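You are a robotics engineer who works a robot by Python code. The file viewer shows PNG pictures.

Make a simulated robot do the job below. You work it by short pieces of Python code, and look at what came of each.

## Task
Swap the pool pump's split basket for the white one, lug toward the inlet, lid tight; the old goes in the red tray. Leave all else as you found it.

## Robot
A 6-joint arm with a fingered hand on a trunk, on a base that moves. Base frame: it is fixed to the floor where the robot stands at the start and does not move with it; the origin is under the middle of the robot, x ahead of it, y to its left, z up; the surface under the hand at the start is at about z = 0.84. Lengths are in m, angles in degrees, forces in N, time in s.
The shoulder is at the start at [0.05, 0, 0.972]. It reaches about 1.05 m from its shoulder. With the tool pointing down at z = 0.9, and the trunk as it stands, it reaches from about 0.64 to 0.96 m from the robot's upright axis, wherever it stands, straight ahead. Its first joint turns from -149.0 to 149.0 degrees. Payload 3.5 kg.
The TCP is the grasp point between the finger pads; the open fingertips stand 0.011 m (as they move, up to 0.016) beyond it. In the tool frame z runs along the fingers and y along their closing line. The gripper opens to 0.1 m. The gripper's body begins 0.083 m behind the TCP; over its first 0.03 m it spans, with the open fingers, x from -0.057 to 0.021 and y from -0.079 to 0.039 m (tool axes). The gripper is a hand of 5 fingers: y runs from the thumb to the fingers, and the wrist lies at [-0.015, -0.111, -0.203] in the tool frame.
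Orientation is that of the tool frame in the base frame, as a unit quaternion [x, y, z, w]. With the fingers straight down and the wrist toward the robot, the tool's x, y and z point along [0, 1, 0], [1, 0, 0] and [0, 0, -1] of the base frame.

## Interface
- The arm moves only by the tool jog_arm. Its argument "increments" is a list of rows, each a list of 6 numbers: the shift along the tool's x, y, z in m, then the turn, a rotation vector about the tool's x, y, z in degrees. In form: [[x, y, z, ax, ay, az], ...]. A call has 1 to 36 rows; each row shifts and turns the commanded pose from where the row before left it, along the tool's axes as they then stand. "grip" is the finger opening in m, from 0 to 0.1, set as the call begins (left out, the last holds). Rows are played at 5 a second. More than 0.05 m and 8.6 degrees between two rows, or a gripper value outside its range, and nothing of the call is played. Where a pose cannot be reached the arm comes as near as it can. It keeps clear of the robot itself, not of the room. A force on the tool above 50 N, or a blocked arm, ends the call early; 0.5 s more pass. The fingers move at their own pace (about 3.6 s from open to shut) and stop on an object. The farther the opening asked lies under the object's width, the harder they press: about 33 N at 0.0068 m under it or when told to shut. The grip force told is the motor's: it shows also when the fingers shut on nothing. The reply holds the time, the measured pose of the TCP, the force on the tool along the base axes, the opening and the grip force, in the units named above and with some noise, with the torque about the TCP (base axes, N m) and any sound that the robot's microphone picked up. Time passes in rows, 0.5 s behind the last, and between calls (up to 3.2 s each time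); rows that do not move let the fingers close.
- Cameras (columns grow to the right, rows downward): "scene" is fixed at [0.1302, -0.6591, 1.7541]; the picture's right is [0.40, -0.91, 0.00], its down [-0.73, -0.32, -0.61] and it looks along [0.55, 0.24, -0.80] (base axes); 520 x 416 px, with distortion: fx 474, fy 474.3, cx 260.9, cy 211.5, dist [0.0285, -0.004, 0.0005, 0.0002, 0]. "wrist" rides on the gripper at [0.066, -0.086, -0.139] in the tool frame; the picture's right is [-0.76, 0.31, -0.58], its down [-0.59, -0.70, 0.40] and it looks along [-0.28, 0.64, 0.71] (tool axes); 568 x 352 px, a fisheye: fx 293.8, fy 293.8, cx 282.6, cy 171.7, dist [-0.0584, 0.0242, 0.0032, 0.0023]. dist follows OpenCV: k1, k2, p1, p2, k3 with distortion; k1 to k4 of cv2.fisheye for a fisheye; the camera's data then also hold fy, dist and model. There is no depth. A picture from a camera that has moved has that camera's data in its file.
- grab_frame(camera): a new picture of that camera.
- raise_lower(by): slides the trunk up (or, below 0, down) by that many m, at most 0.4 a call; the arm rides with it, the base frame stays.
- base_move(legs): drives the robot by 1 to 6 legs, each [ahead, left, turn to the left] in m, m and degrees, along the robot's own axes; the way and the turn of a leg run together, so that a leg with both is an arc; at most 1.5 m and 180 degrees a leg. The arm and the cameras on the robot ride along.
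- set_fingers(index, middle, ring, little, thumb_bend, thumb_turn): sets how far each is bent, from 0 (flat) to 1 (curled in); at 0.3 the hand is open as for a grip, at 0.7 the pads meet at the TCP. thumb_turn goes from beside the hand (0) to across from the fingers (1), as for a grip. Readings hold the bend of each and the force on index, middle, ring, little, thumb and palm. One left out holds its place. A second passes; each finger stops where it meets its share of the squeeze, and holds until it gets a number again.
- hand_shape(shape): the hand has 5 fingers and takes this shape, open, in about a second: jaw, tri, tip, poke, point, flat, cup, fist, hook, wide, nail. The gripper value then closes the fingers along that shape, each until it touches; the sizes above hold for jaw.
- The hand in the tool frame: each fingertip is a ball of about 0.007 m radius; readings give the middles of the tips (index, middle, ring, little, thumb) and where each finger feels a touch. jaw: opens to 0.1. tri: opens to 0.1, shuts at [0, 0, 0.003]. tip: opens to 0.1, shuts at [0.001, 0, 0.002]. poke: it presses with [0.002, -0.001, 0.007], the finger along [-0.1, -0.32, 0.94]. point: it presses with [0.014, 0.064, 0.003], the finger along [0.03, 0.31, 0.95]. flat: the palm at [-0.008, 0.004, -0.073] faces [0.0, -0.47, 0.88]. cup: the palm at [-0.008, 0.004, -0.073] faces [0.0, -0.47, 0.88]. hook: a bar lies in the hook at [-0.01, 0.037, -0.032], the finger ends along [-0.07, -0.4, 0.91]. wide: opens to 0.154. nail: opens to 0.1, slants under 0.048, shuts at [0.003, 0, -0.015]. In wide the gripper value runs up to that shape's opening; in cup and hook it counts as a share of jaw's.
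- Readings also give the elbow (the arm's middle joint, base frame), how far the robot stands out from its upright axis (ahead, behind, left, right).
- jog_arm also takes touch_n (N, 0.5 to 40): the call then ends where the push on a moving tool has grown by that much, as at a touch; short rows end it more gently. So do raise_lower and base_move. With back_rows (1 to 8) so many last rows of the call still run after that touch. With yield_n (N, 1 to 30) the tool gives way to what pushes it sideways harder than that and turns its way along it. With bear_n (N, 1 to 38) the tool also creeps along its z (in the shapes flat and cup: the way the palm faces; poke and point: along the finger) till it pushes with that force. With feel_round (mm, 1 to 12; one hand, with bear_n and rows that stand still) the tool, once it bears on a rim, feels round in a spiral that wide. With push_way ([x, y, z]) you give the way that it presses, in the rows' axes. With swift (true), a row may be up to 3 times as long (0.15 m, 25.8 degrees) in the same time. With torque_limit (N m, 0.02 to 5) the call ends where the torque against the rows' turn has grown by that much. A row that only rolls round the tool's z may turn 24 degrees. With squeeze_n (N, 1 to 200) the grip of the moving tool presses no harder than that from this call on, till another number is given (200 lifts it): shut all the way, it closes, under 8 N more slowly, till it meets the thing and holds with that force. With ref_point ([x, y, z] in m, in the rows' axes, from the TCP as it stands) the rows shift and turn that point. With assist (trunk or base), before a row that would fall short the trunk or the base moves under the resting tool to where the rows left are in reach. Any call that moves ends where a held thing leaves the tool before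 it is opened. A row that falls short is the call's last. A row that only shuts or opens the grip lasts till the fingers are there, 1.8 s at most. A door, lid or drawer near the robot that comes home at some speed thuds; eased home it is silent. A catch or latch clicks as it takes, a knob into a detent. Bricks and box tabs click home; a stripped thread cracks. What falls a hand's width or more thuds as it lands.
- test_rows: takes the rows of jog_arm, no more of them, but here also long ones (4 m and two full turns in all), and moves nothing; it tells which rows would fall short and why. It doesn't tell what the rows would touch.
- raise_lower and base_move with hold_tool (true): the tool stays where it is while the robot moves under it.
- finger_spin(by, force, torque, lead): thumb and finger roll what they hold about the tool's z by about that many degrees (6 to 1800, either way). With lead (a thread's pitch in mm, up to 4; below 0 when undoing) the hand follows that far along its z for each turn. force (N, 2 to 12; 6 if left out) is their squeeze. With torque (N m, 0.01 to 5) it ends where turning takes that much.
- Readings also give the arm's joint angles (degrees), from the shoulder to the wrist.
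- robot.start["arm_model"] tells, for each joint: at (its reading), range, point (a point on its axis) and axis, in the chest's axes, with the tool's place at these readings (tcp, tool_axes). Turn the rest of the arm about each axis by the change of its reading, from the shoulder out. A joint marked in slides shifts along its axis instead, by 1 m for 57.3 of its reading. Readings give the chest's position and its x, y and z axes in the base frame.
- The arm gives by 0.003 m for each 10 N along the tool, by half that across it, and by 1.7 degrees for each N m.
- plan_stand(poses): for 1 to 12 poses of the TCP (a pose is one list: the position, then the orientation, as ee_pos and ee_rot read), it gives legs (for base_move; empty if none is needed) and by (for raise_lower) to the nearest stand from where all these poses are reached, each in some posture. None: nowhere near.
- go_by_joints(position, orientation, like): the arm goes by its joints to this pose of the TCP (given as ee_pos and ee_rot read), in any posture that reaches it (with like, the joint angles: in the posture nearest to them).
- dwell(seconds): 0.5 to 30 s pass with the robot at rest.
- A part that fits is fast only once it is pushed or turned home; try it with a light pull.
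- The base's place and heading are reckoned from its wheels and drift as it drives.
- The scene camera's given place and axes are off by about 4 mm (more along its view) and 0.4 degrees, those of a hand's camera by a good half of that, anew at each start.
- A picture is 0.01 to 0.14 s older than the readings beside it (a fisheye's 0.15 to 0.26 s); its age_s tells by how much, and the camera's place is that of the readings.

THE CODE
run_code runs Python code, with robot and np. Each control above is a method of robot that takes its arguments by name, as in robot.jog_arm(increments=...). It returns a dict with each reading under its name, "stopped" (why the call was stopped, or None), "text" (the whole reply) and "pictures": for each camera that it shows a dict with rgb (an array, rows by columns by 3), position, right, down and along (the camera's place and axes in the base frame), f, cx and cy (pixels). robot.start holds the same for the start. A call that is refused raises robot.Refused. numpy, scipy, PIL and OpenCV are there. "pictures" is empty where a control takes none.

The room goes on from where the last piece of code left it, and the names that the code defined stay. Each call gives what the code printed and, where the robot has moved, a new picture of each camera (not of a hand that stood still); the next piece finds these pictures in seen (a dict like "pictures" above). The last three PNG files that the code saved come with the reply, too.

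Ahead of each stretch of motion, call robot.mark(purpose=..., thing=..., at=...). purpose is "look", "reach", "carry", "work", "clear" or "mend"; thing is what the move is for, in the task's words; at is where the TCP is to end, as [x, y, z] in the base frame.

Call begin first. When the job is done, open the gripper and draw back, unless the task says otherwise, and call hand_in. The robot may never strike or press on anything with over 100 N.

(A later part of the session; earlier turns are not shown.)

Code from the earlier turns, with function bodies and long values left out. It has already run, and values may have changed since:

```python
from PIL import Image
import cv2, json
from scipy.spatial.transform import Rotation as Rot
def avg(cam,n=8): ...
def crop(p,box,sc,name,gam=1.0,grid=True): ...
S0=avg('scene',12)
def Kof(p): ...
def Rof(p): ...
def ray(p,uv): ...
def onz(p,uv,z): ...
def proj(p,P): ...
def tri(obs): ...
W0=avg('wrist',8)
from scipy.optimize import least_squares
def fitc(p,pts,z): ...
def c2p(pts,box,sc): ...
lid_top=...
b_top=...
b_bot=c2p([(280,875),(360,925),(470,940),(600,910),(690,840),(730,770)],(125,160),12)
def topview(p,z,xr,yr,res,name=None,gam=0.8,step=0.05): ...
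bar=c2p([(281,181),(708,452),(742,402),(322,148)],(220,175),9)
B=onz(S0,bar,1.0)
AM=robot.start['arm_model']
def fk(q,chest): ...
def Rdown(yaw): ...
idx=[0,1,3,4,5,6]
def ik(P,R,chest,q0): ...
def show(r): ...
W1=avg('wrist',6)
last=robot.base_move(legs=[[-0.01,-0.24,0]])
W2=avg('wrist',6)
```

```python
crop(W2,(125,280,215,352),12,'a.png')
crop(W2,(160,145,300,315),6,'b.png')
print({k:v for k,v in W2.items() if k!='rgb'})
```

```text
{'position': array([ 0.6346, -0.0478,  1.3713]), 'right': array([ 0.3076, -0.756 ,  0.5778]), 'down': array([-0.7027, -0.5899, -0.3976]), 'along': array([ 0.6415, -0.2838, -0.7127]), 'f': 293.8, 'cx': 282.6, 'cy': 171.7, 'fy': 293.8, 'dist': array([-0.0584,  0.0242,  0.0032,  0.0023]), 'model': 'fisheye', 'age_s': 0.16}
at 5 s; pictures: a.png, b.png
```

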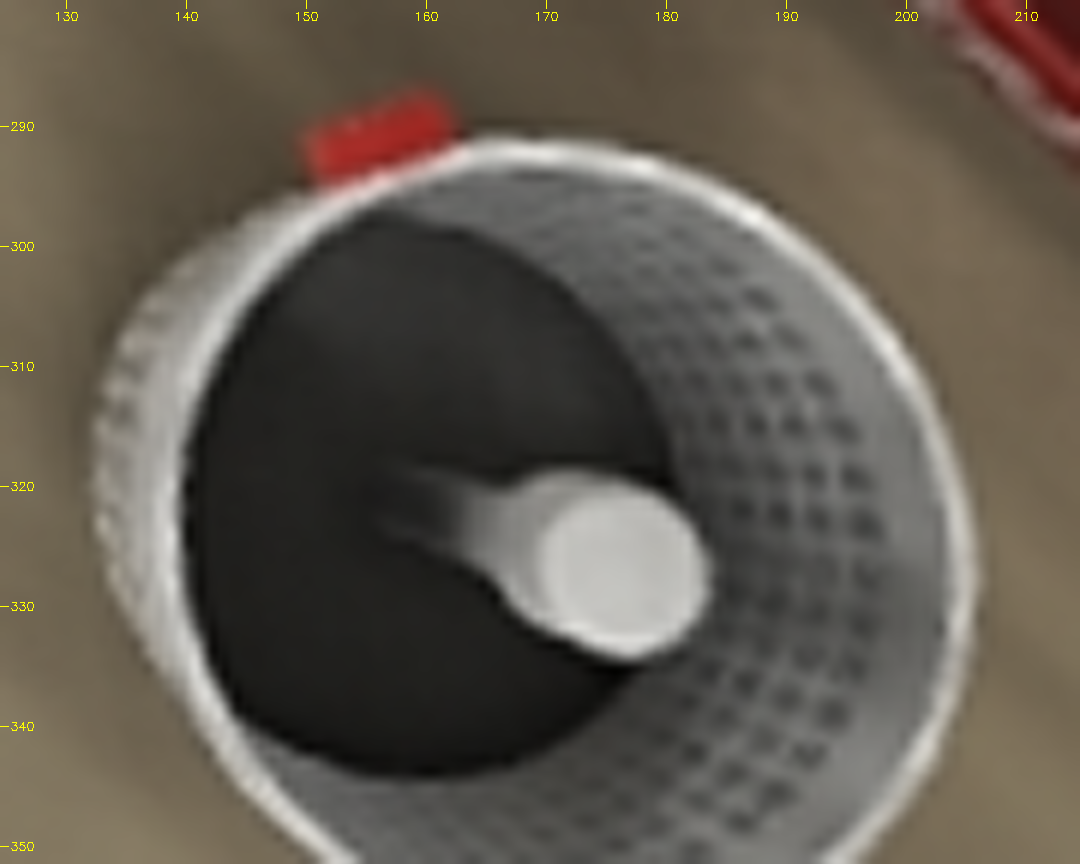

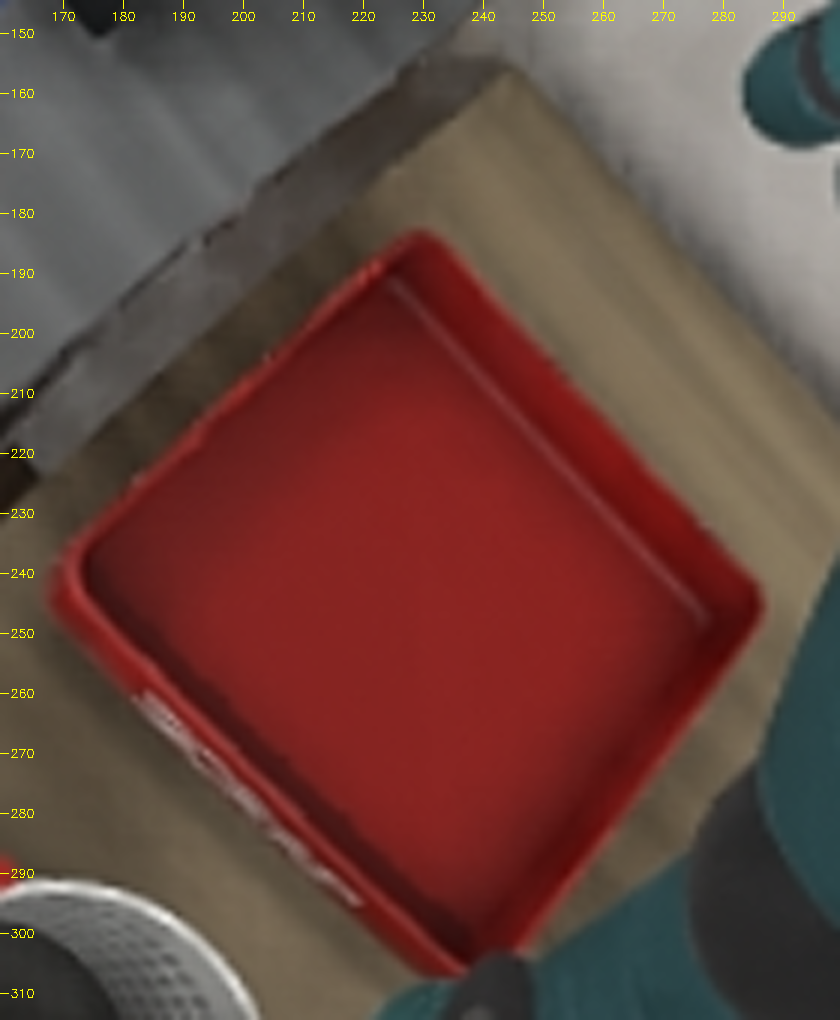

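```python
kn_s=c2p((367,290),(125,160),12); kn_w=c2p((624,570),(125,280),12)
print('knob',tri([(S0,kn_s),(W2,kn_w)]))
print('lug',tri([(S0,c2p((288,160),(125,160),12)),(W2,c2p((368,112),(125,280),12))]))
print('table corner',tri([(S0,(78.5,243.5)),(W2,(53,336.5))]), tri([(S0,(244,111)),(W2,(244,154.5))]))
for a,b in [((174.5,164.5),(171,239.5)),((222.5,125),(229.7,183)),((275.7,156.5),(286.5,245))]: print('tray',tri([(S0,a),(W2,b)]))
rim_w=c2p([(520,137),(700,170),(850,265),(945,410),(978,580),(950,735),(870,845),(310,850),(215,735),(165,560),(185,380),(270,240)],(125,280),12)
for z in (.91,.92,.93): print(z,fitc(W2,rim_w,z),fitc(S0,b_top,z))
print(fitc(W2,c2p([(537,565),(620,485),(711,575),(628,658),(560,622),(685,512)],(125,280),12),.95))
L=onz(W2,c2p([(300,135),(440,90)],(125,280),12),.92); c=fitc(W2,rim_w,.92)[0]
print(L,np.linalg.norm(L[0]-L[1]),np.degrees(np.arctan2(*(L.mean(0)[:2]-c[:2])[::-1])),np.linalg.norm(L.mean(0)[:2]-c[:2]))
```

```text
knob (array([ 0.6603, -0.1642,  0.9531]), [array([-1.7,  1. ]), array([ 2.6, -1.2])])
lug (array([ 0.6991, -0.1166,  0.9274]), [array([-1.9,  1.1]), array([ 2.9, -1.3])])
table corner (array([ 0.5227, -0.01  ,  0.8125]), [array([-1.5,  0.2]), array([ 1.7, -0.3])]) (array([ 1.1246, -0.1615,  0.7927]), [array([-0.6,  1.1]), array([ 1.1, -0.9])])
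tray (array([ 0.8082, -0.1101,  0.8456]), [array([-1.3,  1. ]), array([ 2., -1.])])
tray (array([ 0.994 , -0.1568,  0.8427]), [array([-1. ,  1.4]), array([ 1.8, -1.3])])
tray (array([ 0.9428, -0.3406,  0.8443]), [array([-0.7,  1. ]), array([ 1.2, -0.9])])
0.91 (array([ 0.6584, -0.1669,  0.0566]), np.float64(0.0006489292780020584)) (array([ 0.6763, -0.1561,  0.0563]), np.float64(0.0005998490893573197))
0.92 (array([ 0.6579, -0.1644,  0.0554]), np.float64(0.00063486187558668)) (array([ 0.6698, -0.162 ,  0.0556]), np.float64(0.0005927427145177092))
0.93 (array([ 0.6574, -0.1618,  0.0542]), np.float64(0.0006207944729698378)) (array([ 0.6634, -0.168 ,  0.055 ]), np.float64(0.0005856363398314274))
(array([ 0.6569, -0.1626,  0.0109]), np.float64(0.00013023666968983022))
[[ 0.6884 -0.1085  0.92  ]
 [ 0.7038 -0.1216  0.92  ]] 0.020232688499058495 52.27629736008426 0.062352416720610114
at 5 s; pictures: none, as the robot has not moved
```

```python
from scipy.interpolate import PchipInterpolator
def pose(r): return np.array(r['ee_pos']),Rot.from_quat(r['ee_rot']).as_matrix()
def yawof(R): return np.degrees(np.arctan2(R[1,1],R[0,1]))
def rows_from(P0,R0,poses):
    rows=[]
    for P,R in poses:
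        rows.append([float(x) for x in np.r_[R0.T@(P-P0),np.degrees(Rot.from_matrix(R0.T@R).as_rotvec())]]); P0,R0=P,R
    return rows
def path(pts,R1,v=0.035,w=7.5,start=None,rspan=(0,1),rad=0.04):
    P0,R0=start if start else pose(last)
    pts=[P0]+[np.array(p,float) for p in pts]
    dense=[pts[0]]
    for i in range(1,len(pts)-1):
        a,b,c=pts[i-1:i+2]; la=np.linalg.norm(a-b); lc=np.linalg.norm(c-b)
        A=b+(a-b)/la*min(rad,la*.5); C=b+(c-b)/lc*min(rad,lc*.5)
        dense+=[(1-t)**2*A+2*t*(1-t)*b+t*t*C for t in np.linspace(0,1,9)]
    dense.append(pts[-1]); dense=np.array(dense)
    s=np.r_[0,np.cumsum(np.linalg.norm(np.diff(dense,axis=0),axis=1)+1e-9)]
    rv=Rot.from_matrix(R0.T@R1).as_rotvec()
    for n in range(1,200):
        wt=np.ones(n)
        if n>=4: wt[0]=.55; wt[-1]=.45
        if n>=7: wt[-2]=.8
        u=np.cumsum(wt)/wt.sum()
        f=np.clip((u-rspan[0])/(rspan[1]-rspan[0]),0,1)
        ps=[(np.array([np.interp(ui*s[-1],s,dense[:,k]) for k in range(3)]),R0@Rot.from_rotvec(rv*fi).as_matrix()) for ui,fi in zip(u,f)]
        rows=np.array(rows_from(P0,R0,ps))
        if np.linalg.norm(rows[:,:3],axis=1).max()<=v and np.linalg.norm(rows[:,3:],axis=1).max()<=w: break
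    return rows.tolist()
def jog(rows,**kw):
    global last
    last=robot.jog_arm(increments=rows,**kw); show(last)
    extra=[l for l in last['text'].split('\n') if l.split(':')[0] not in last]
    if extra: print(extra)
    for k in last:
        if k not in robot.start: print(k,last[k])
    return last
rows=path([[0.655,-0.44,1.075]],Rdown(-15),v=0.04)
print(robot.test_rows(increments=rows)['text'])
robot.mark(purpose='reach',thing='pump lid',at=[0.667,-0.451,0.995])
jog(rows,grip=0.06)
W3=avg('wrist',8); S3=avg('scene',6)
crop(W3,(100,130,400,352),4,'a.png',0.8)
```

```text
every row is in reach
fingertips at the last pose, as now bent (base frame): [[0.71, -0.451, 1.074], [0.708, -0.468, 1.07], [0.703, -0.484, 1.074], [0.695, -0.498, 1.095], [0.599, -0.428, 1.072]]
{'stopped': None, 't': 8.3, 'ee_pos': [0.6549, -0.4385, 1.0743], 'ft_force': [0.5, -0.1, 0.6], 'moment': [0.02, 0.02, 0.01], 'opening': 0.0614, 'grasp_force': 0.0, 'finger forces': [0.1, 0.0, 0.0, 0.0, 0.1, 0.0], 'joint angles': [20.5, 98.3, 0.0, 3.7, 3.8, -61.4, -6.2]}
yaw -15.0 z [ 0.0028 -0.0004 -1.    ] base [-0.0127, -0.2387, 0.1] chest [-0.0108, -0.2365, 1.1972]
joints allow a turn about the tool's z of [110.0, -60.0]
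at 8 s; pictures: scene, wrist, a.png
```

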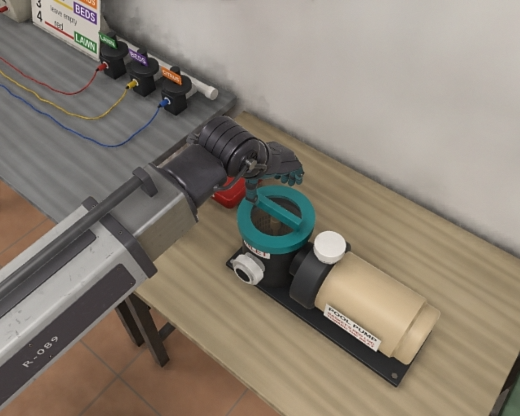

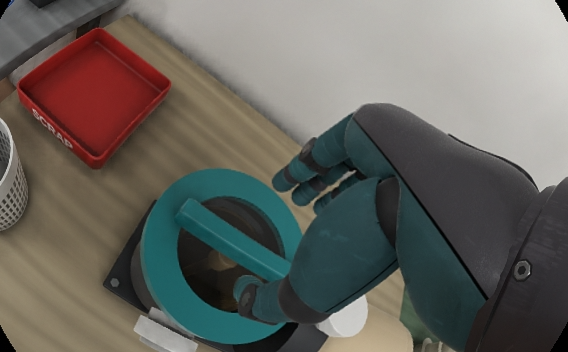

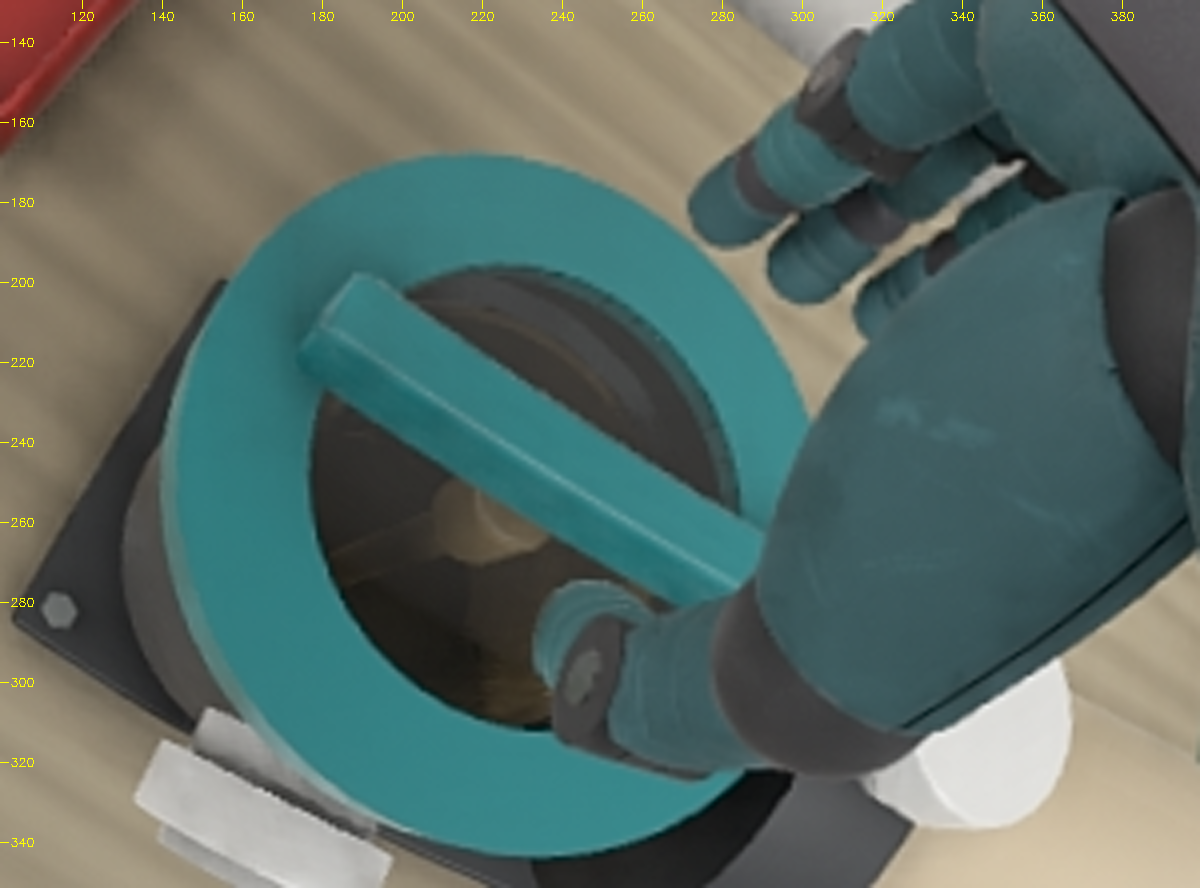

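```python
from scipy.ndimage import map_coordinates, gaussian_filter
def circ(c,r,z,a): 
    a=np.radians(np.array(a,float)); return np.c_[c[0]+r*np.cos(a),c[1]+r*np.sin(a),np.full(len(a),z)]
def refine(p,pts,cen,half=2.5):
    out=[]; img=p['rgb'].astype(float)
    for q in pts:
        n=(q-cen)/np.linalg.norm(q-cen); t=np.arange(-half,half+.01,.1); tn=np.array([-n[1],n[0]])
        prof=0
        for o in (-1,0,1):
            xy=q+o*tn+t[:,None]*n
            prof=prof+np.array([map_coordinates(img[...,k],[xy[:,1],xy[:,0]],order=3,mode='nearest') for k in range(3)])
        g=np.linalg.norm(np.gradient(prof,axis=1),axis=0); out.append(q+t[g.argmax()]*n)
    return np.array(out)
o3=c2p([(228,280),(300,205),(380,167),(470,153),(580,172),(670,228),(750,310),(800,400),(700,808),(620,845),(530,857),(440,845)],(100,130),4)
i3=c2p([(320,405),(309,470),(322,550),(360,630),(420,690),(500,728),(440,275),(510,264),(590,284),(660,335),(715,415),(738,485)],(100,130),4)
o3=refine(W3,o3,np.array([227,255.]),1.5); i3=refine(W3,i3,np.array([230,255.]),1.0)
lt=refine(S0,lid_top,np.array([275.5,216.]),1.0)
for z in (.97,.975,.98,.985,.99): print(z,fitc(W3,o3,z),fitc(W3,i3,z),fitc(S0,lt[1:7],z)[0])
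print('bar corner',tri([(S0,bar[0]),(W3,c2p((322,326),(100,130),4))]))
for z in (1.0,1.005,1.01):
    B=onz(W3,c2p([(322,326),(738,588),(368,272),(768,532)],(100,130),4),z)
    n=np.array([np.cos(np.radians(-15)),np.sin(np.radians(-15)),0])
    print(z,B@n,np.degrees(np.arctan2(*(B[1]-B[0])[1::-1])),np.degrees(np.arctan2(*(B[3]-B[2])[1::-1])),B[0])
for z in (.975,.98,.985): print(z,onz(W3,c2p([(298,360),(660,598)],(100,130),4),z)@n, np.r_[fitc(W3,o3,z)[0][:2],0]@n)
crop(W3,(0,0,190,180),6,'a.png',0.8)
crop(S3,(225,130,320,225),10,'b.png',0.7)
Pp,Rp=pose(last); print(proj(S3,Pp+np.array(last['fingertips'])@Rp.T)); print(proj(W3,Pp+np.array(last['fingertips'])@Rp.T))
```

```text
0.97 (array([ 0.664 , -0.4627,  0.0867]), np.float64(0.0005136788063954123)) (array([ 0.6641, -0.4627,  0.057 ]), np.float64(0.00034659011382093957)) [ 0.6817 -0.4484  0.0808]
0.975 (array([ 0.6625, -0.4605,  0.0849]), np.float64(0.0005030612205225438)) (array([ 0.6625, -0.4605,  0.0558]), np.float64(0.0003394262003778292)) [ 0.6782 -0.4497  0.0803]
0.98 (array([ 0.6609, -0.4582,  0.0831]), np.float64(0.0004924436348118649)) (array([ 0.661 , -0.4582,  0.0546]), np.float64(0.00033226228696368876)) [ 0.6747 -0.4511  0.0797]
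0.985 (array([ 0.6593, -0.456 ,  0.0813]), np.float64(0.000481826048757919)) (array([ 0.6594, -0.456 ,  0.0535]), np.float64(0.00032509837359623317)) [ 0.6711 -0.4524  0.0792]
0.99 (array([ 0.6577, -0.4537,  0.0796]), np.float64(0.00047120846297096786)) (array([ 0.6578, -0.4537,  0.0523]), np.float64(0.0003179344601528869)) [ 0.6676 -0.4537  0.0787]
bar corner (array([ 0.6697, -0.3947,  1.017 ]), [array([-1.6,  1.4]), array([ 4.4, -3.8])])
1.0 [0.752  0.753  0.7678 0.7692] -104.4311145165503 -104.25583220992569 [ 0.6725 -0.3957  1.    ]
1.005 [0.7498 0.7508 0.7652 0.7666] -104.43111451655032 -104.25583220992567 [ 0.6704 -0.3947  1.005 ]
1.01 [0.7476 0.7486 0.7627 0.764 ] -104.43111451655035 -104.25583220992574 [ 0.6684 -0.3937  1.01  ]
0.975 [0.753  0.7514] 0.7590650230918412
0.98 [0.751  0.7494] 0.7569463897983236
0.985 [0.749  0.7475] 0.754827756504431
[[275.708  177.7312]
 [282.7175 181.8399]
 [290.1203 185.1253]
 [297.3909 183.6162]
 [253.5555 202.9588]]
[[282.8432 177.3314]
 [300.7257 191.0184]
 [323.4066 204.3783]
 [351.4103 207.4224]
 [250.0586 280.9143]]
at 8 s; pictures: a.png, b.png
```

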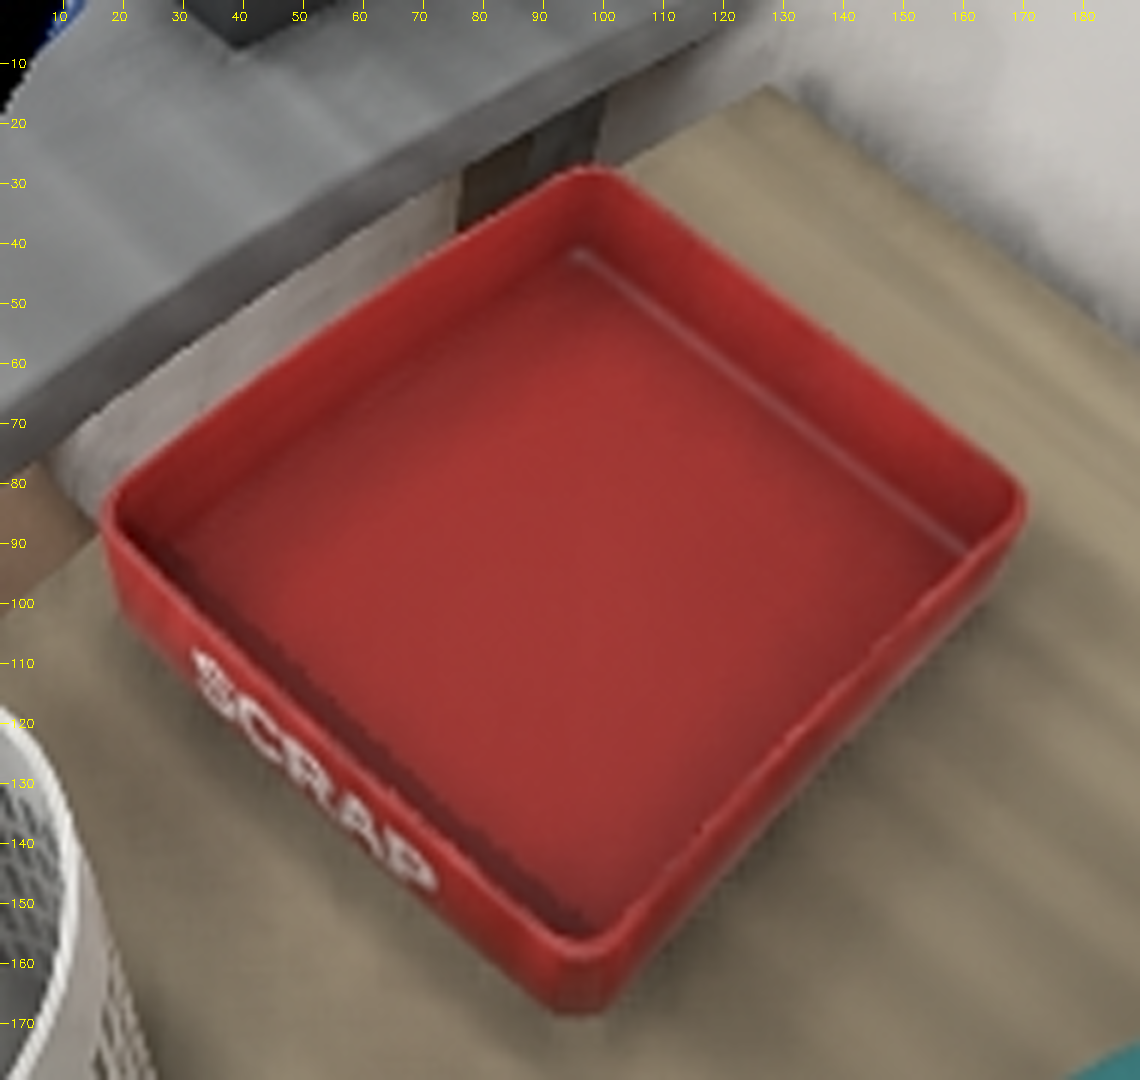

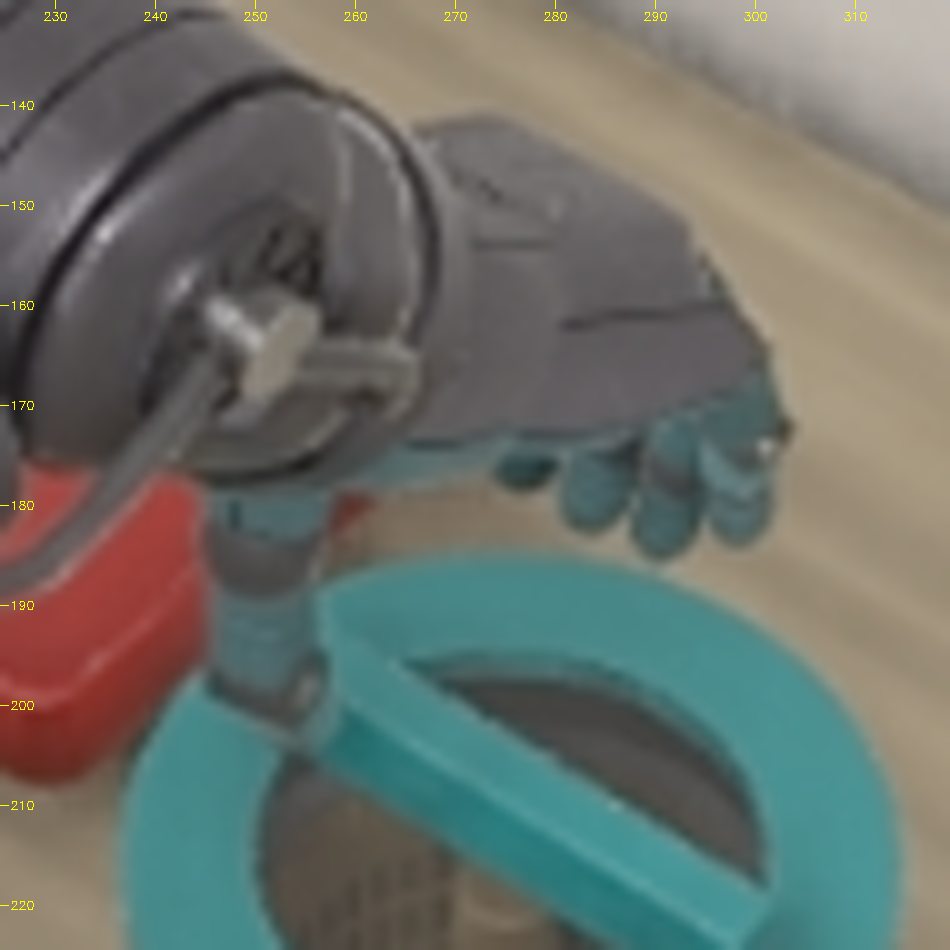

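```python
def corr(p,v):
    q=dict(p); R=Rof(p); q['position']=np.array(p['position'])+R@v[:3]; R2=R@Rot.from_rotvec(v[3:6]).as_matrix()
    q['right'],q['down'],q['along']=R2.T; return q
def tipsW(r):
    P,R=pose(r); return P+np.array(r['fingertips'])@R.T
L3=last
pts=[ [(S0,kn_s),(W2,kn_w)],
 [(S0,c2p((288,160),(125,160),12)),(W2,c2p((368,112),(125,280),12))],
 [(S0,(78.5,243.5)),(W2,(53,336.5))],
 [(S0,(244,111)),(W2,(244,154.5)),(W3,(127.7,13.7))],
 [(S0,(174.5,164.5)),(W2,(171,239.5)),(W3,(17.3,84.8))],
 [(S0,(222.5,125)),(W2,(229.7,183)),(W3,(98,27.5))],
 [(S0,(275.7,156.5)),(W2,(286.5,245)),(W3,(169.7,83))],
 [(S0,(228.8,199.6)),(W3,(96,157.8))],
 [(S0,(200,187.2)),(W3,(51.5,128)),(W2,(200,278))],
 [(S0,bar[0]),(W3,c2p((322,326),(100,130),4))]]
T3=tipsW(L3)
known=[(S3,T3[0],(277,175)),(S3,T3[1],(283.7,179.2)),(S3,T3[2],(290.7,182)),(S3,T3[3],(298.3,180.7)),(W3,T3[0],(281.3,181.5)),(W3,T3[1],(301.3,195))]
def cres(p,uv,c,r,z):
    P=onz(p,uv,z); d=np.linalg.norm(P-p['position'],axis=1)
    return (np.linalg.norm(P[:,:2]-c,axis=1)-r)/d*p['f']
def f(v):
    vs,vw=v[:6],v[6:12]; C=lambda p:corr(p,vw if p['model']=='fisheye' else vs)
    r=[vs[:3]/.005,vs[3:]/np.radians(.4),vw[:3]/.002,vw[3:]/np.radians(.22)]
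    l=v[12:16]; b=v[16:20]; X=v[20:].reshape(-1,3)
    for x,ob in zip(X,pts):
        for p,uv in ob: r.append((proj(C(p),x)-uv)/.7)
    for p,x,uv in known: r.append((proj(C(p),x)-uv)/(2 if p['model']=='fisheye' else .8))
    r+= [cres(C(W3),o3,l[:2],l[2],l[3])/.7,cres(C(S0),lid_top,l[:2],l[2],l[3])/.7,cres(C(W2),rim_w,b[:2],b[2],b[3])/.7,cres(C(S0),b_top,b[:2],b[2],b[3])/.7]
    return np.concatenate(r)
v0=np.r_[np.zeros(12),.66,-.455,.08,.985,.657,-.163,.055,.925,np.concatenate([tri(o)[0] for o in pts])]
sol=least_squares(f,v0,x_scale=0.003); v=sol.x
sd=np.sqrt(np.diag(np.linalg.inv(sol.jac.T@sol.jac)))
print(v[:12],'\nlid',v[12:16],sd[12:16],'\nbasket',v[16:20],sd[16:20]); print(v[20:].reshape(-1,3)); print(np.abs(sol.fun).max(),sol.cost)
VS,VW=v[:6].copy(),v[6:12].copy()
C=lambda p:corr(p,VW if p['model']=='fisheye' else VS)
```

```text
[-0.0009  0.0045 -0.0026 -0.001  -0.0013 -0.0025  0.0007 -0.0017  0.0025  0.0009 -0.0003 -0.0022] 
lid [ 0.6604 -0.4545  0.0792  0.99  ] [0.0011 0.0007 0.0005 0.0015] 
basket [ 0.6609 -0.1644  0.0552  0.9216] [0.0014 0.0011 0.0003 0.002 ]
[[ 0.6603 -0.1637  0.947 ]
 [ 0.6992 -0.1153  0.9207]
 [ 0.521  -0.0078  0.8022]
 [ 1.1231 -0.1604  0.7928]
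 [ 0.8094 -0.1089  0.8386]
 [ 0.9937 -0.1553  0.8387]
 [ 0.9433 -0.3395  0.8406]
 [ 0.7629 -0.2895  0.8369]
 [ 0.7807 -0.1983  0.8207]
 [ 0.6708 -0.3945  1.0108]]
1.3690507892022619 9.585960995467714
at 8 s; pictures: none, as the robot has not moved
```

```python
LC=np.array([0.6604,-0.4545])
Rg=Rdown(-14.4); Pg=np.r_[LC,1.007]+Rg[:,0]*0.028
robot.mark(purpose='reach',thing='pump lid',at=Pg.tolist())
last=robot.hand_shape(shape='tri'); print(last['fingertips'],last['bend'],last['opening'])
print(L3['fingertips'])
rows=path([Pg+[0,0,0.03],Pg],Rg,v=0.012)
print(len(rows))
print(robot.test_rows(increments=rows+[[0,0,0,0,0,-10]]*14)['text'])
```

```text
[[0.0091, 0.0554, 0.0004], [-0.0084, 0.0552, 0.0045], [-0.0241, -0.0145, -0.034], [-0.0341, -0.0134, -0.0437], [0.0, -0.0574, 0.0028]] [0.3, 0.31, 0.9, 0.92, 0.3, 0.98] 0.0994
[[0.0065, 0.0368, 0.0038], [-0.01, 0.0373, 0.0043], [-0.0281, 0.0362, -0.0004], [-0.0427, 0.038, -0.0138], [0.0004, -0.0376, 0.0033]]
8
would fall short: row 21, 22 (row 21: joint 5 at its end (1 is at the shoulder); short by 0.001 m and 5.0 degrees; no clear posture reaches the last pose from here; it does with the base 0.0 m ahead and -0.2 to the left; it does with the tool turned by [-12.0, -9.0, 0.0] degrees about the base axes; with assist the robot looks for a place from which the rows are in reach)
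fingertips at the last pose, as now bent (base frame): [[0.628, -0.392, 1.008], [0.642, -0.381, 1.004], [0.696, -0.43, 1.041], [0.704, -0.423, 1.05], [0.701, -0.478, 1.004]]
at 9 s; pictures: scene, wrist
```

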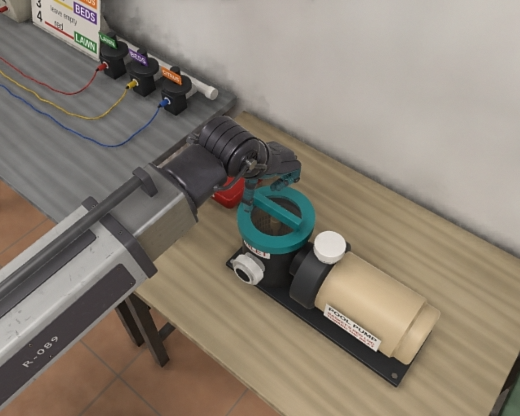

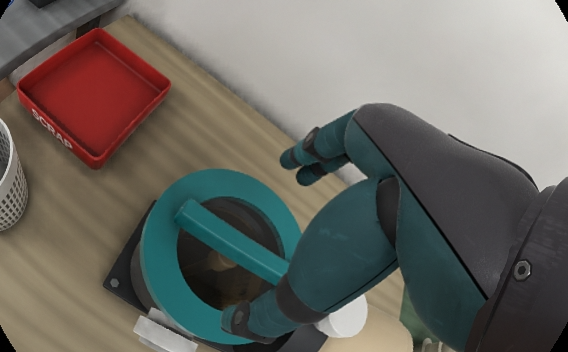

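```python
Pg=np.r_[LC,1.004]+Rg[:,0]*0.028
jog(path([Pg+[0,0,0.03],Pg],Rg,v=0.012),grip=0.04)
W4=avg('wrist',6); L4=last
def overlay(p,curves,box,sc,name,gam=0.8):
    b=crop(p,box,sc,None,gam)
    for cv_ in curves:
        for u in np.atleast_2d(proj(C(p),cv_)):
            cv2.circle(b,(int((u[0]-box[0]+.5)*sc),int((u[1]-box[1]+.5)*sc)),2,(255,0,255),-1)
    Image.fromarray(b).save(name)
A=np.arange(0,360,5)
def barpts(c,yaw,z):
    R=Rdown(yaw); return np.array([np.r_[c[:2],z]+R[:,0]*t+R[:,1]*s for t in np.linspace(-.06,.06,13) for s in(-.008,.008)])
overlay(W4,[circ(LC,.0792,.99,A),circ(LC,.052,.99,A),barpts(LC,-14.4,1.011),tipsW(last)],(100,60,460,352),3,'a.png')
print(last['fingertips'])
```

```text
{'stopped': None, 't': 11.2, 'ee_pos': [0.6656, -0.4316, 1.0038], 'ft_force': [-0.4, -0.3, 0.0], 'moment': [-0.02, 0.01, -0.01], 'opening': 0.0378, 'grasp_force': 0.2, 'finger forces': [0.1, 0.1, 0.0, 0.1, 0.1, 0.1], 'joint angles': [19.3, 91.0, 0.0, 3.8, 3.6, -54.1, -6.0]}
yaw -14.5 z [ 0.0012 -0.0016 -1.    ] base [-0.0127, -0.2387, 0.1] chest [-0.0108, -0.2365, 1.1972]
joints allow a turn about the tool's z of [120.0, -120.0]
[[0.0089, 0.0273, 0.0043], [-0.0092, 0.0269, 0.0041], [-0.024, -0.0155, -0.0409], [-0.0333, -0.0159, -0.0492], [0.0001, -0.0289, 0.0028]]
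at 11 s; pictures: scene, wrist, a.png
```

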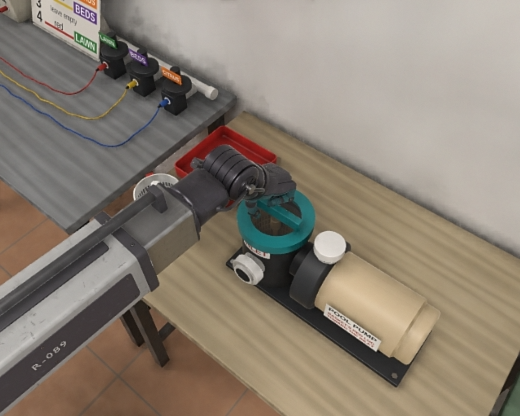

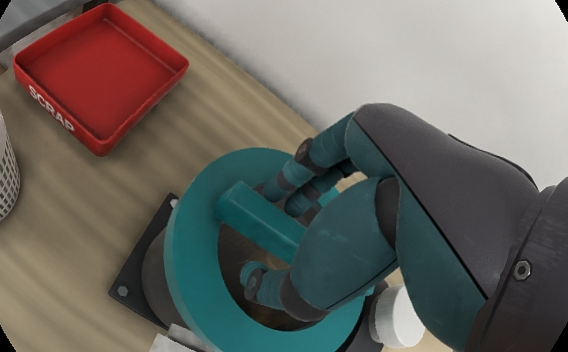

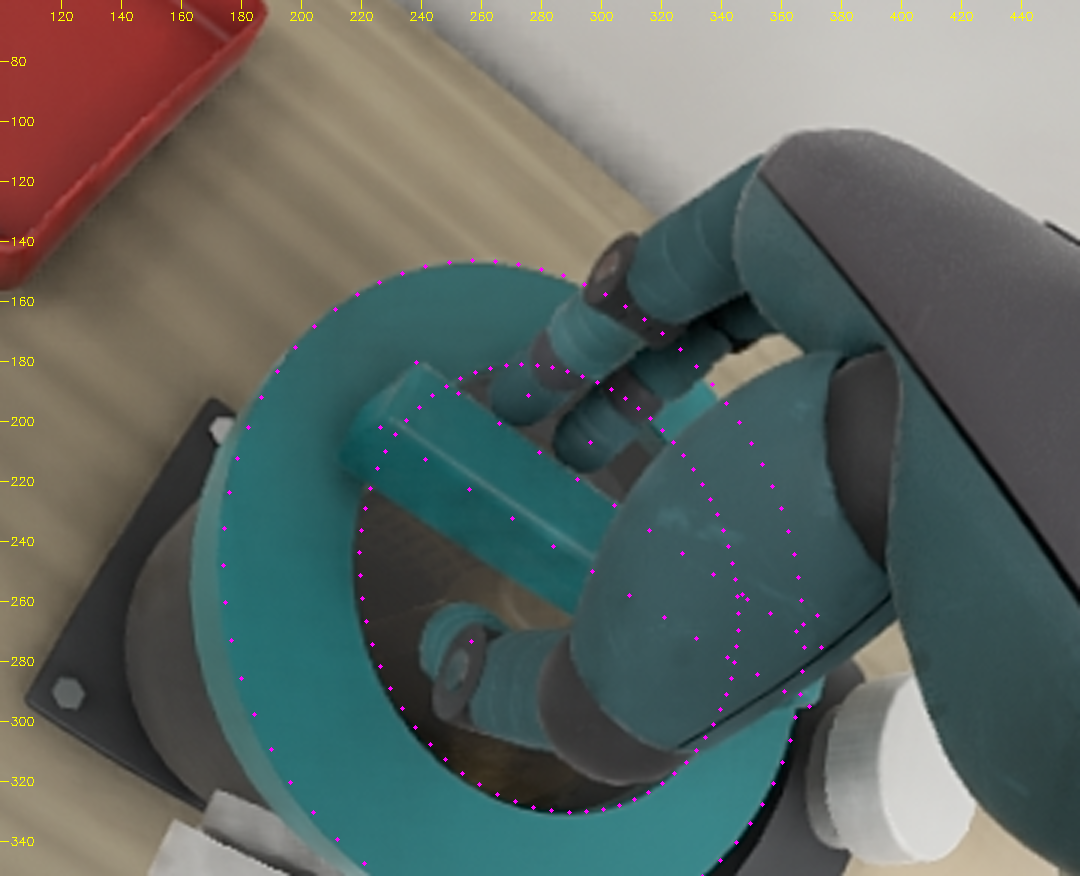

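```python
r=robot.grab_frame(camera='wrist'); print(r.keys(), Pg)
print([robot.grab_frame(camera='wrist')['pictures']['wrist']['position'] for _ in range(3)], W4['position'])
Z=[0,0,0,0,0,0]
jog([Z],grip=0.0)
print(last['text'])
```

```text
dict_keys(['stopped', 'text', 'taken', 'pictures']) [ 0.6674 -0.4274  1.004 ]
[array([ 0.5971, -0.3453,  1.143 ]), array([ 0.5971, -0.3453,  1.143 ]), array([ 0.5971, -0.3453,  1.143 ])] [ 0.5971 -0.3453  1.143 ]
{'stopped': None, 't': 13.3, 'ee_pos': [0.6672, -0.4323, 1.0042], 'ft_force': [1.8, -4.1, -0.2], 'moment': [-0.06, -0.02, -0.15], 'opening': 0.0067, 'grasp_force': 33.2, 'finger forces': [18.9, 15.4, 0.1, 0.0, 31.9, 0.1], 'joint angles': [19.3, 91.0, 0.0, 3.8, 3.4, -54.0, -5.7]}
yaw -14.7 z [ 0.  0. -1.] base [-0.0127, -0.2388, 0.1] chest [-0.0105, -0.2369, 1.1972]
mean force [1.21, -0.83, 0.11]
touch [[0.0118, 0.0101, 0.0041], [-0.0065, 0.0097, 0.003], None, None, [0.0011, -0.0065, 0.002]]
joints allow a turn about the tool's z of [120.0, -120.0]
t: 13.3
ee_pos: [0.6672, -0.4323, 1.0042]
ee_rot: [0.792, 0.611, 0.0, 0.0]
ft_force: [1.8, -4.1, -0.2]
mean force: [1.21, -0.83, 0.11]
moment: [-0.06, -0.02, -0.15]
opening: 0.0067
grasp_force: 33.2
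shape: tri
bend: [0.64, 0.65, 0.97, 1.0, 0.67, 1.0]
finger forces: [18.9, 15.4, 0.1, 0.0, 31.9, 0.1]
fingertips: [[0.0114, 0.0145, 0.0047], [-0.0066, 0.0136, 0.0035], [-0.0238, -0.0179, -0.0475], [-0.0319, -0.0161, -0.0561], [0.0005, -0.0111, 0.003]]
touch: [[0.0118, 0.0101, 0.0041], [-0.0065, 0.0097, 0.003], -, -, [0.0011, -0.0065, 0.002]]
joint angles: [19.3, 91.0, 0.0, 3.8, 3.4, -54.0, -5.7]
elbow: [0.4624, -0.3852, 1.2077]
joints allow a turn about the tool's z of: [120.0, -120.0]
trunk travel left (down, up): [-0.692, 0.018]
robot x, y, heading: [-0.0127, -0.2388, 0.1]
stands out: [0.726, 0.314, 0.31, 0.31]
chest position: [-0.0105, -0.2369, 1.1972]
chest axes: [[1.0, -0.0004, 0.0005], [0.0004, 1.0, 0.0001], [-0.0005, -0.0001, 1.0]]
at 13 s; pictures: scene, wrist
```

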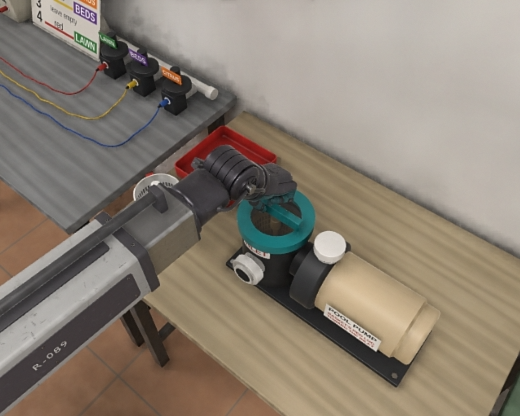

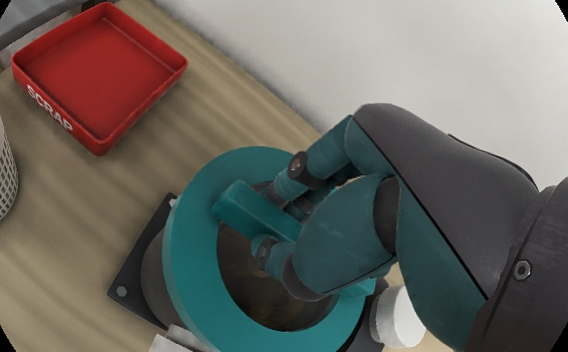

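```python
def autofit(p,c,r,z,angs,half=4,free='xy',verbose=True):
    pc=C(p); c=np.array(c[:2],float)
    for it in range(2):
        u=proj(pc,circ(c,r,z,angs)); ok=(u[:,0]>4)&(u[:,0]<p['rgb'].shape[1]-4)&(u[:,1]>4)&(u[:,1]<p['rgb'].shape[0]-4)
        e=refine(p,u[ok],proj(pc,np.r_[c,z]),half if it==0 else 1.5)
        def f(v):
            return cres(pc,e,v[:2],v[2] if free=='r' else r,v[2] if free=='z' else z)
        s=least_squares(f,[*c,r if free=='r' else z],loss='cauchy',f_scale=.5,x_scale=.001)
        c=s.x[:2]
        if free=='r': r=s.x[2]
        if free=='z': z=s.x[2]
    if verbose: print('fit',c,round(r,4),round(z,4),'med res %.2f'%np.median(np.abs(s.fun)),len(e))
    return c,r,z
W5=avg('wrist',6); P,R=pose(last)
c1,_,_=autofit(W5,LC,.0792,.99,np.arange(-5,70,4)); c2,_,_=autofit(W5,LC,.052,.99,np.arange(95,200,5),free='r')
print(R.T@(np.r_[c1,.99]-P),R.T@(np.r_[c2,.99]-P))
ref=[-0.0235,0.001,0]
robot.mark(purpose='work',thing='pump lid',at=[0.638,-0.461,1.005])
jog([[0,0,0,0,0,-a] for a in (2,3,4,4,4,4,4,4)],ref_point=ref,torque_limit=1.6)
print(last['fingertips'])
```

```text
fit [ 0.6583 -0.455 ] 0.0792 0.99 med res 0.17 19
fit [ 0.6588 -0.4549] 0.0524 0.99 med res 0.07 21
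[-0.0242 -0.0028  0.0142] [-0.024  -0.0024  0.0142]
{'stopped': None, 't': 15.4, 'ee_pos': [0.6638, -0.4358, 1.0048], 'ft_force': [20.6, -6.2, -0.4], 'moment': [0.05, -0.02, -0.33], 'opening': 0.0084, 'grasp_force': 33.2, 'finger forces': [28.2, 20.3, 0.0, 0.1, 26.2, 0.0], 'joint angles': [24.9, 91.0, 0.0, 5.1, 25.4, -62.5, -44.8]}
yaw 13.8 z [ 0.0068  0.0023 -1.    ] base [-0.0125, -0.2387, 0.1] chest [-0.0088, -0.2378, 1.1971]
touch [[0.0092, 0.0182, -0.0102], [-0.0052, 0.0107, 0.0032], None, None, [0.0051, -0.0021, 0.0008]]
joints allow a turn about the tool's z of [150.0, -90.0]
[[0.0063, 0.0203, 0.0046], [-0.0079, 0.0128, 0.0025], [-0.0229, -0.0188, -0.0554], [-0.0317, -0.0169, -0.0628], [0.008, -0.0051, 0.0004]]
at 15 s; pictures: scene, wrist
```

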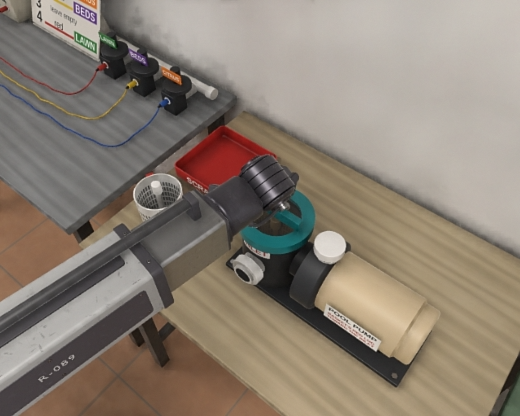

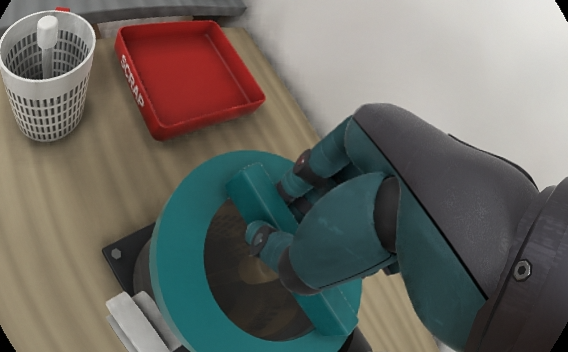

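```python
W6=avg('wrist',6); S6=avg('scene',6); L6=last
pairs=[(W0,robot.start),(W3,L3),(W4,L4),(W6,L6)]
for w,l in pairs:
    P,R=pose(l); print(R.T@(w['position']-P), (R.T@Rof(w)).T.ravel(), 'fk',fk(l['joint angles'],np.array(l['chest position']))[0]-P)
RTC=Rot.from_matrix([pose(l)[1].T@Rof(w) for w,l in pairs]).mean().as_matrix(); PTC=np.array([0.066,-0.086,-0.139])
def campose(w=None):
    w=w or robot.grab_frame(camera='wrist')['pictures']['wrist']
    R=Rot.from_matrix(Rof(w)@RTC.T).as_matrix(); return w['position']-R@PTC,R
for w in (W0,W2,W3,W4,W5,W6):
    P,R=campose(w); print(P,yawof(R),R[:,2])
overlay(W6,[circ(LC,.0792,.99,A),circ(LC,.052,.99,A),barpts(LC,-14.4,1.011),tipsW(last)],(100,100,400,352),4,'a.png')
overlay(S6,[barpts(LC,-14.4,1.011)],(220,175,330,295),8,'b.png')
```

```text
[ 0.0659 -0.0872 -0.1374] [-0.7564  0.3068 -0.5776 -0.5886 -0.7042  0.397  -0.2849  0.6404  0.7133] fk [-0.0001 -0.0009 -0.0019]
[ 0.0647 -0.087  -0.1378] [-0.7568  0.3063 -0.5775 -0.5889 -0.703   0.3989 -0.2838  0.6419  0.7124] fk [ 0.0012 -0.0017 -0.0015]
[ 0.0662 -0.0878 -0.1394] [-0.7572  0.3085 -0.5758 -0.5904 -0.7005  0.4009 -0.2797  0.6435  0.7126] fk [ 0.0012  0.0006 -0.0001]
[ 0.0668 -0.0882 -0.1372] [-0.7576  0.3047 -0.5772 -0.5876 -0.7033  0.3999 -0.2841  0.6422  0.7119] fk [ 0.0002 -0.0008  0.0001]
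[0.7306 0.1222 1.0081] -0.06429169499932616 [-0.0004 -0.0029 -1.    ]
[ 0.7205 -0.114   1.2323] 0.03560088978379018 [-0.001  -0.0015 -1.    ]
[ 0.6536 -0.4396  1.0732] -14.976099926008757 [ 0.0027 -0.001  -1.    ]
[ 0.6644 -0.4305  1.0042] -14.358519090658136 [ 0.0025  0.0001 -1.    ]
[ 0.6637 -0.4332  1.003 ] -14.785022902211482 [ 0.0007 -0.0009 -1.    ]
[ 0.6616 -0.4357  1.0031] 13.71133879237375 [ 0.0078  0.0026 -1.    ]
at 15 s; pictures: a.png, b.png
```

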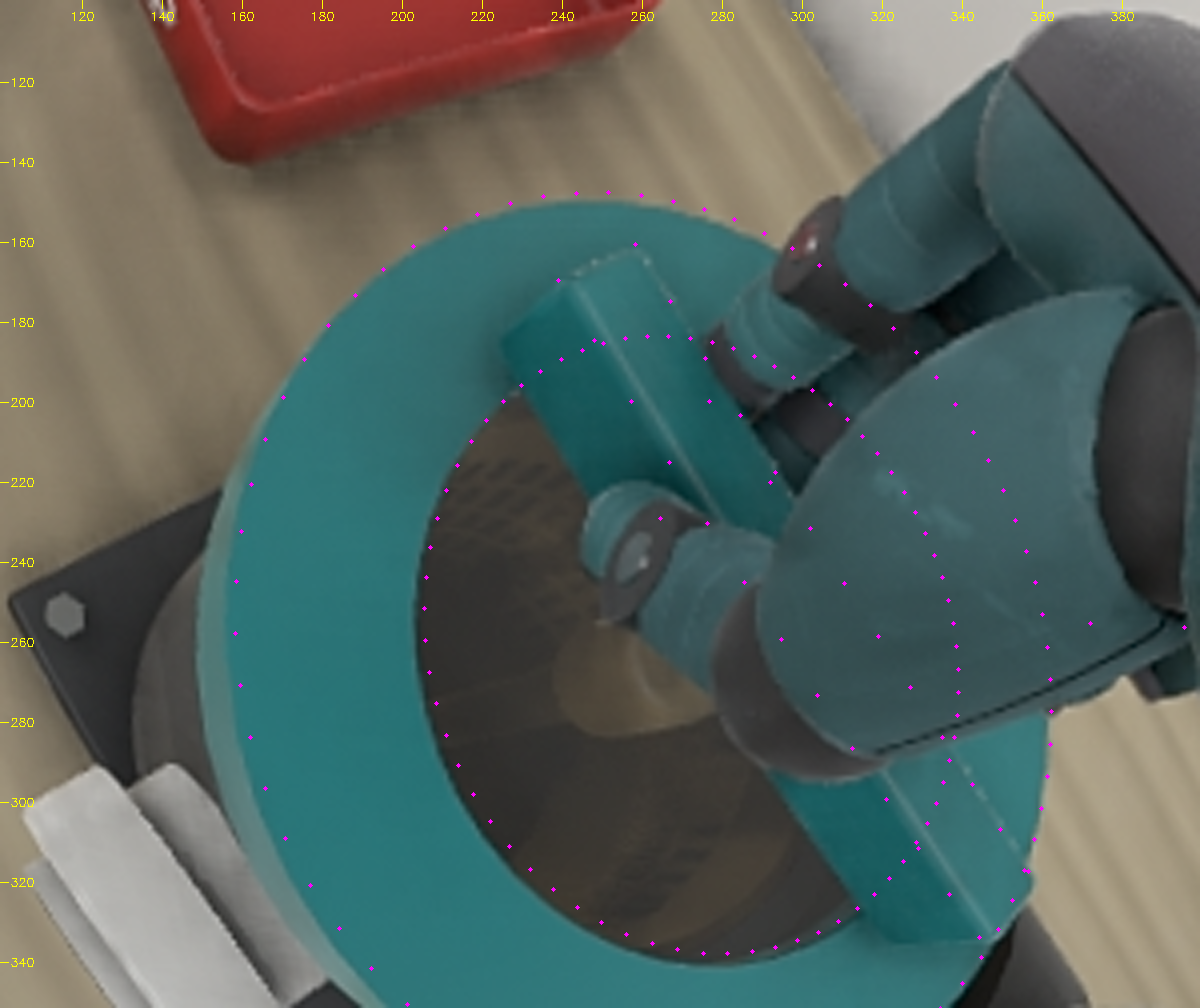

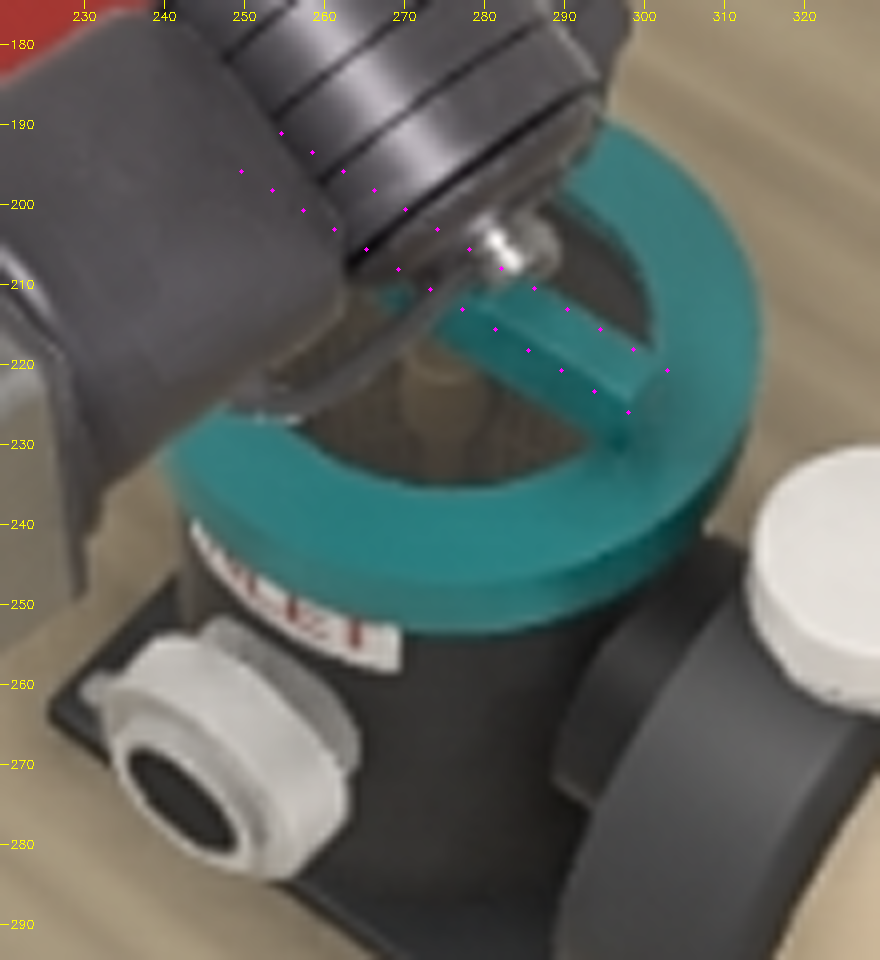

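```python
LC=np.array([0.6608,-0.4548])
Rg=Rdown(-12); Pg=np.r_[LC,1.003]+Rdown(-14.4)[:,0]*0.042
robot.mark(purpose='mend',thing='pump lid',at=Pg.tolist())
st=(np.array([0.6538,-0.4326,1.004]),Rdown(14.5))
jog(path([Pg],Rg,v=0.006,w=6,start=st),grip=0.032)
W7=avg('wrist',6); print(Pg,campose(W7)[0])
overlay(W7,[circ(LC,.0792,.99,A),circ(LC,.052,.99,A),barpts(LC,-14.4,1.011),tipsW(last)],(130,100,430,352),4,'a.png')
```

```text
{'stopped': None, 't': 17.1, 'ee_pos': [0.6733, -0.4125, 1.0038], 'ft_force': [0.7, 0.4, 0.3], 'moment': [0.03, -0.01, 0.0], 'opening': 0.034, 'grasp_force': 0.1, 'finger forces': [0.1, 0.0, 0.0, 0.1, 0.0, 0.0], 'joint angles': [17.7, 91.0, 0.0, 4.0, 4.2, -54.5, -6.9]}
yaw -12.1 z [-0.0044 -0.001  -1.    ] base [-0.0126, -0.2387, 0.1] chest [-0.0123, -0.2364, 1.1969]
joints allow a turn about the tool's z of [130.0, -120.0]
[ 0.6712 -0.4141  1.003 ] [ 0.6712 -0.413   1.0034]
at 17 s; pictures: scene, wrist, a.png
```

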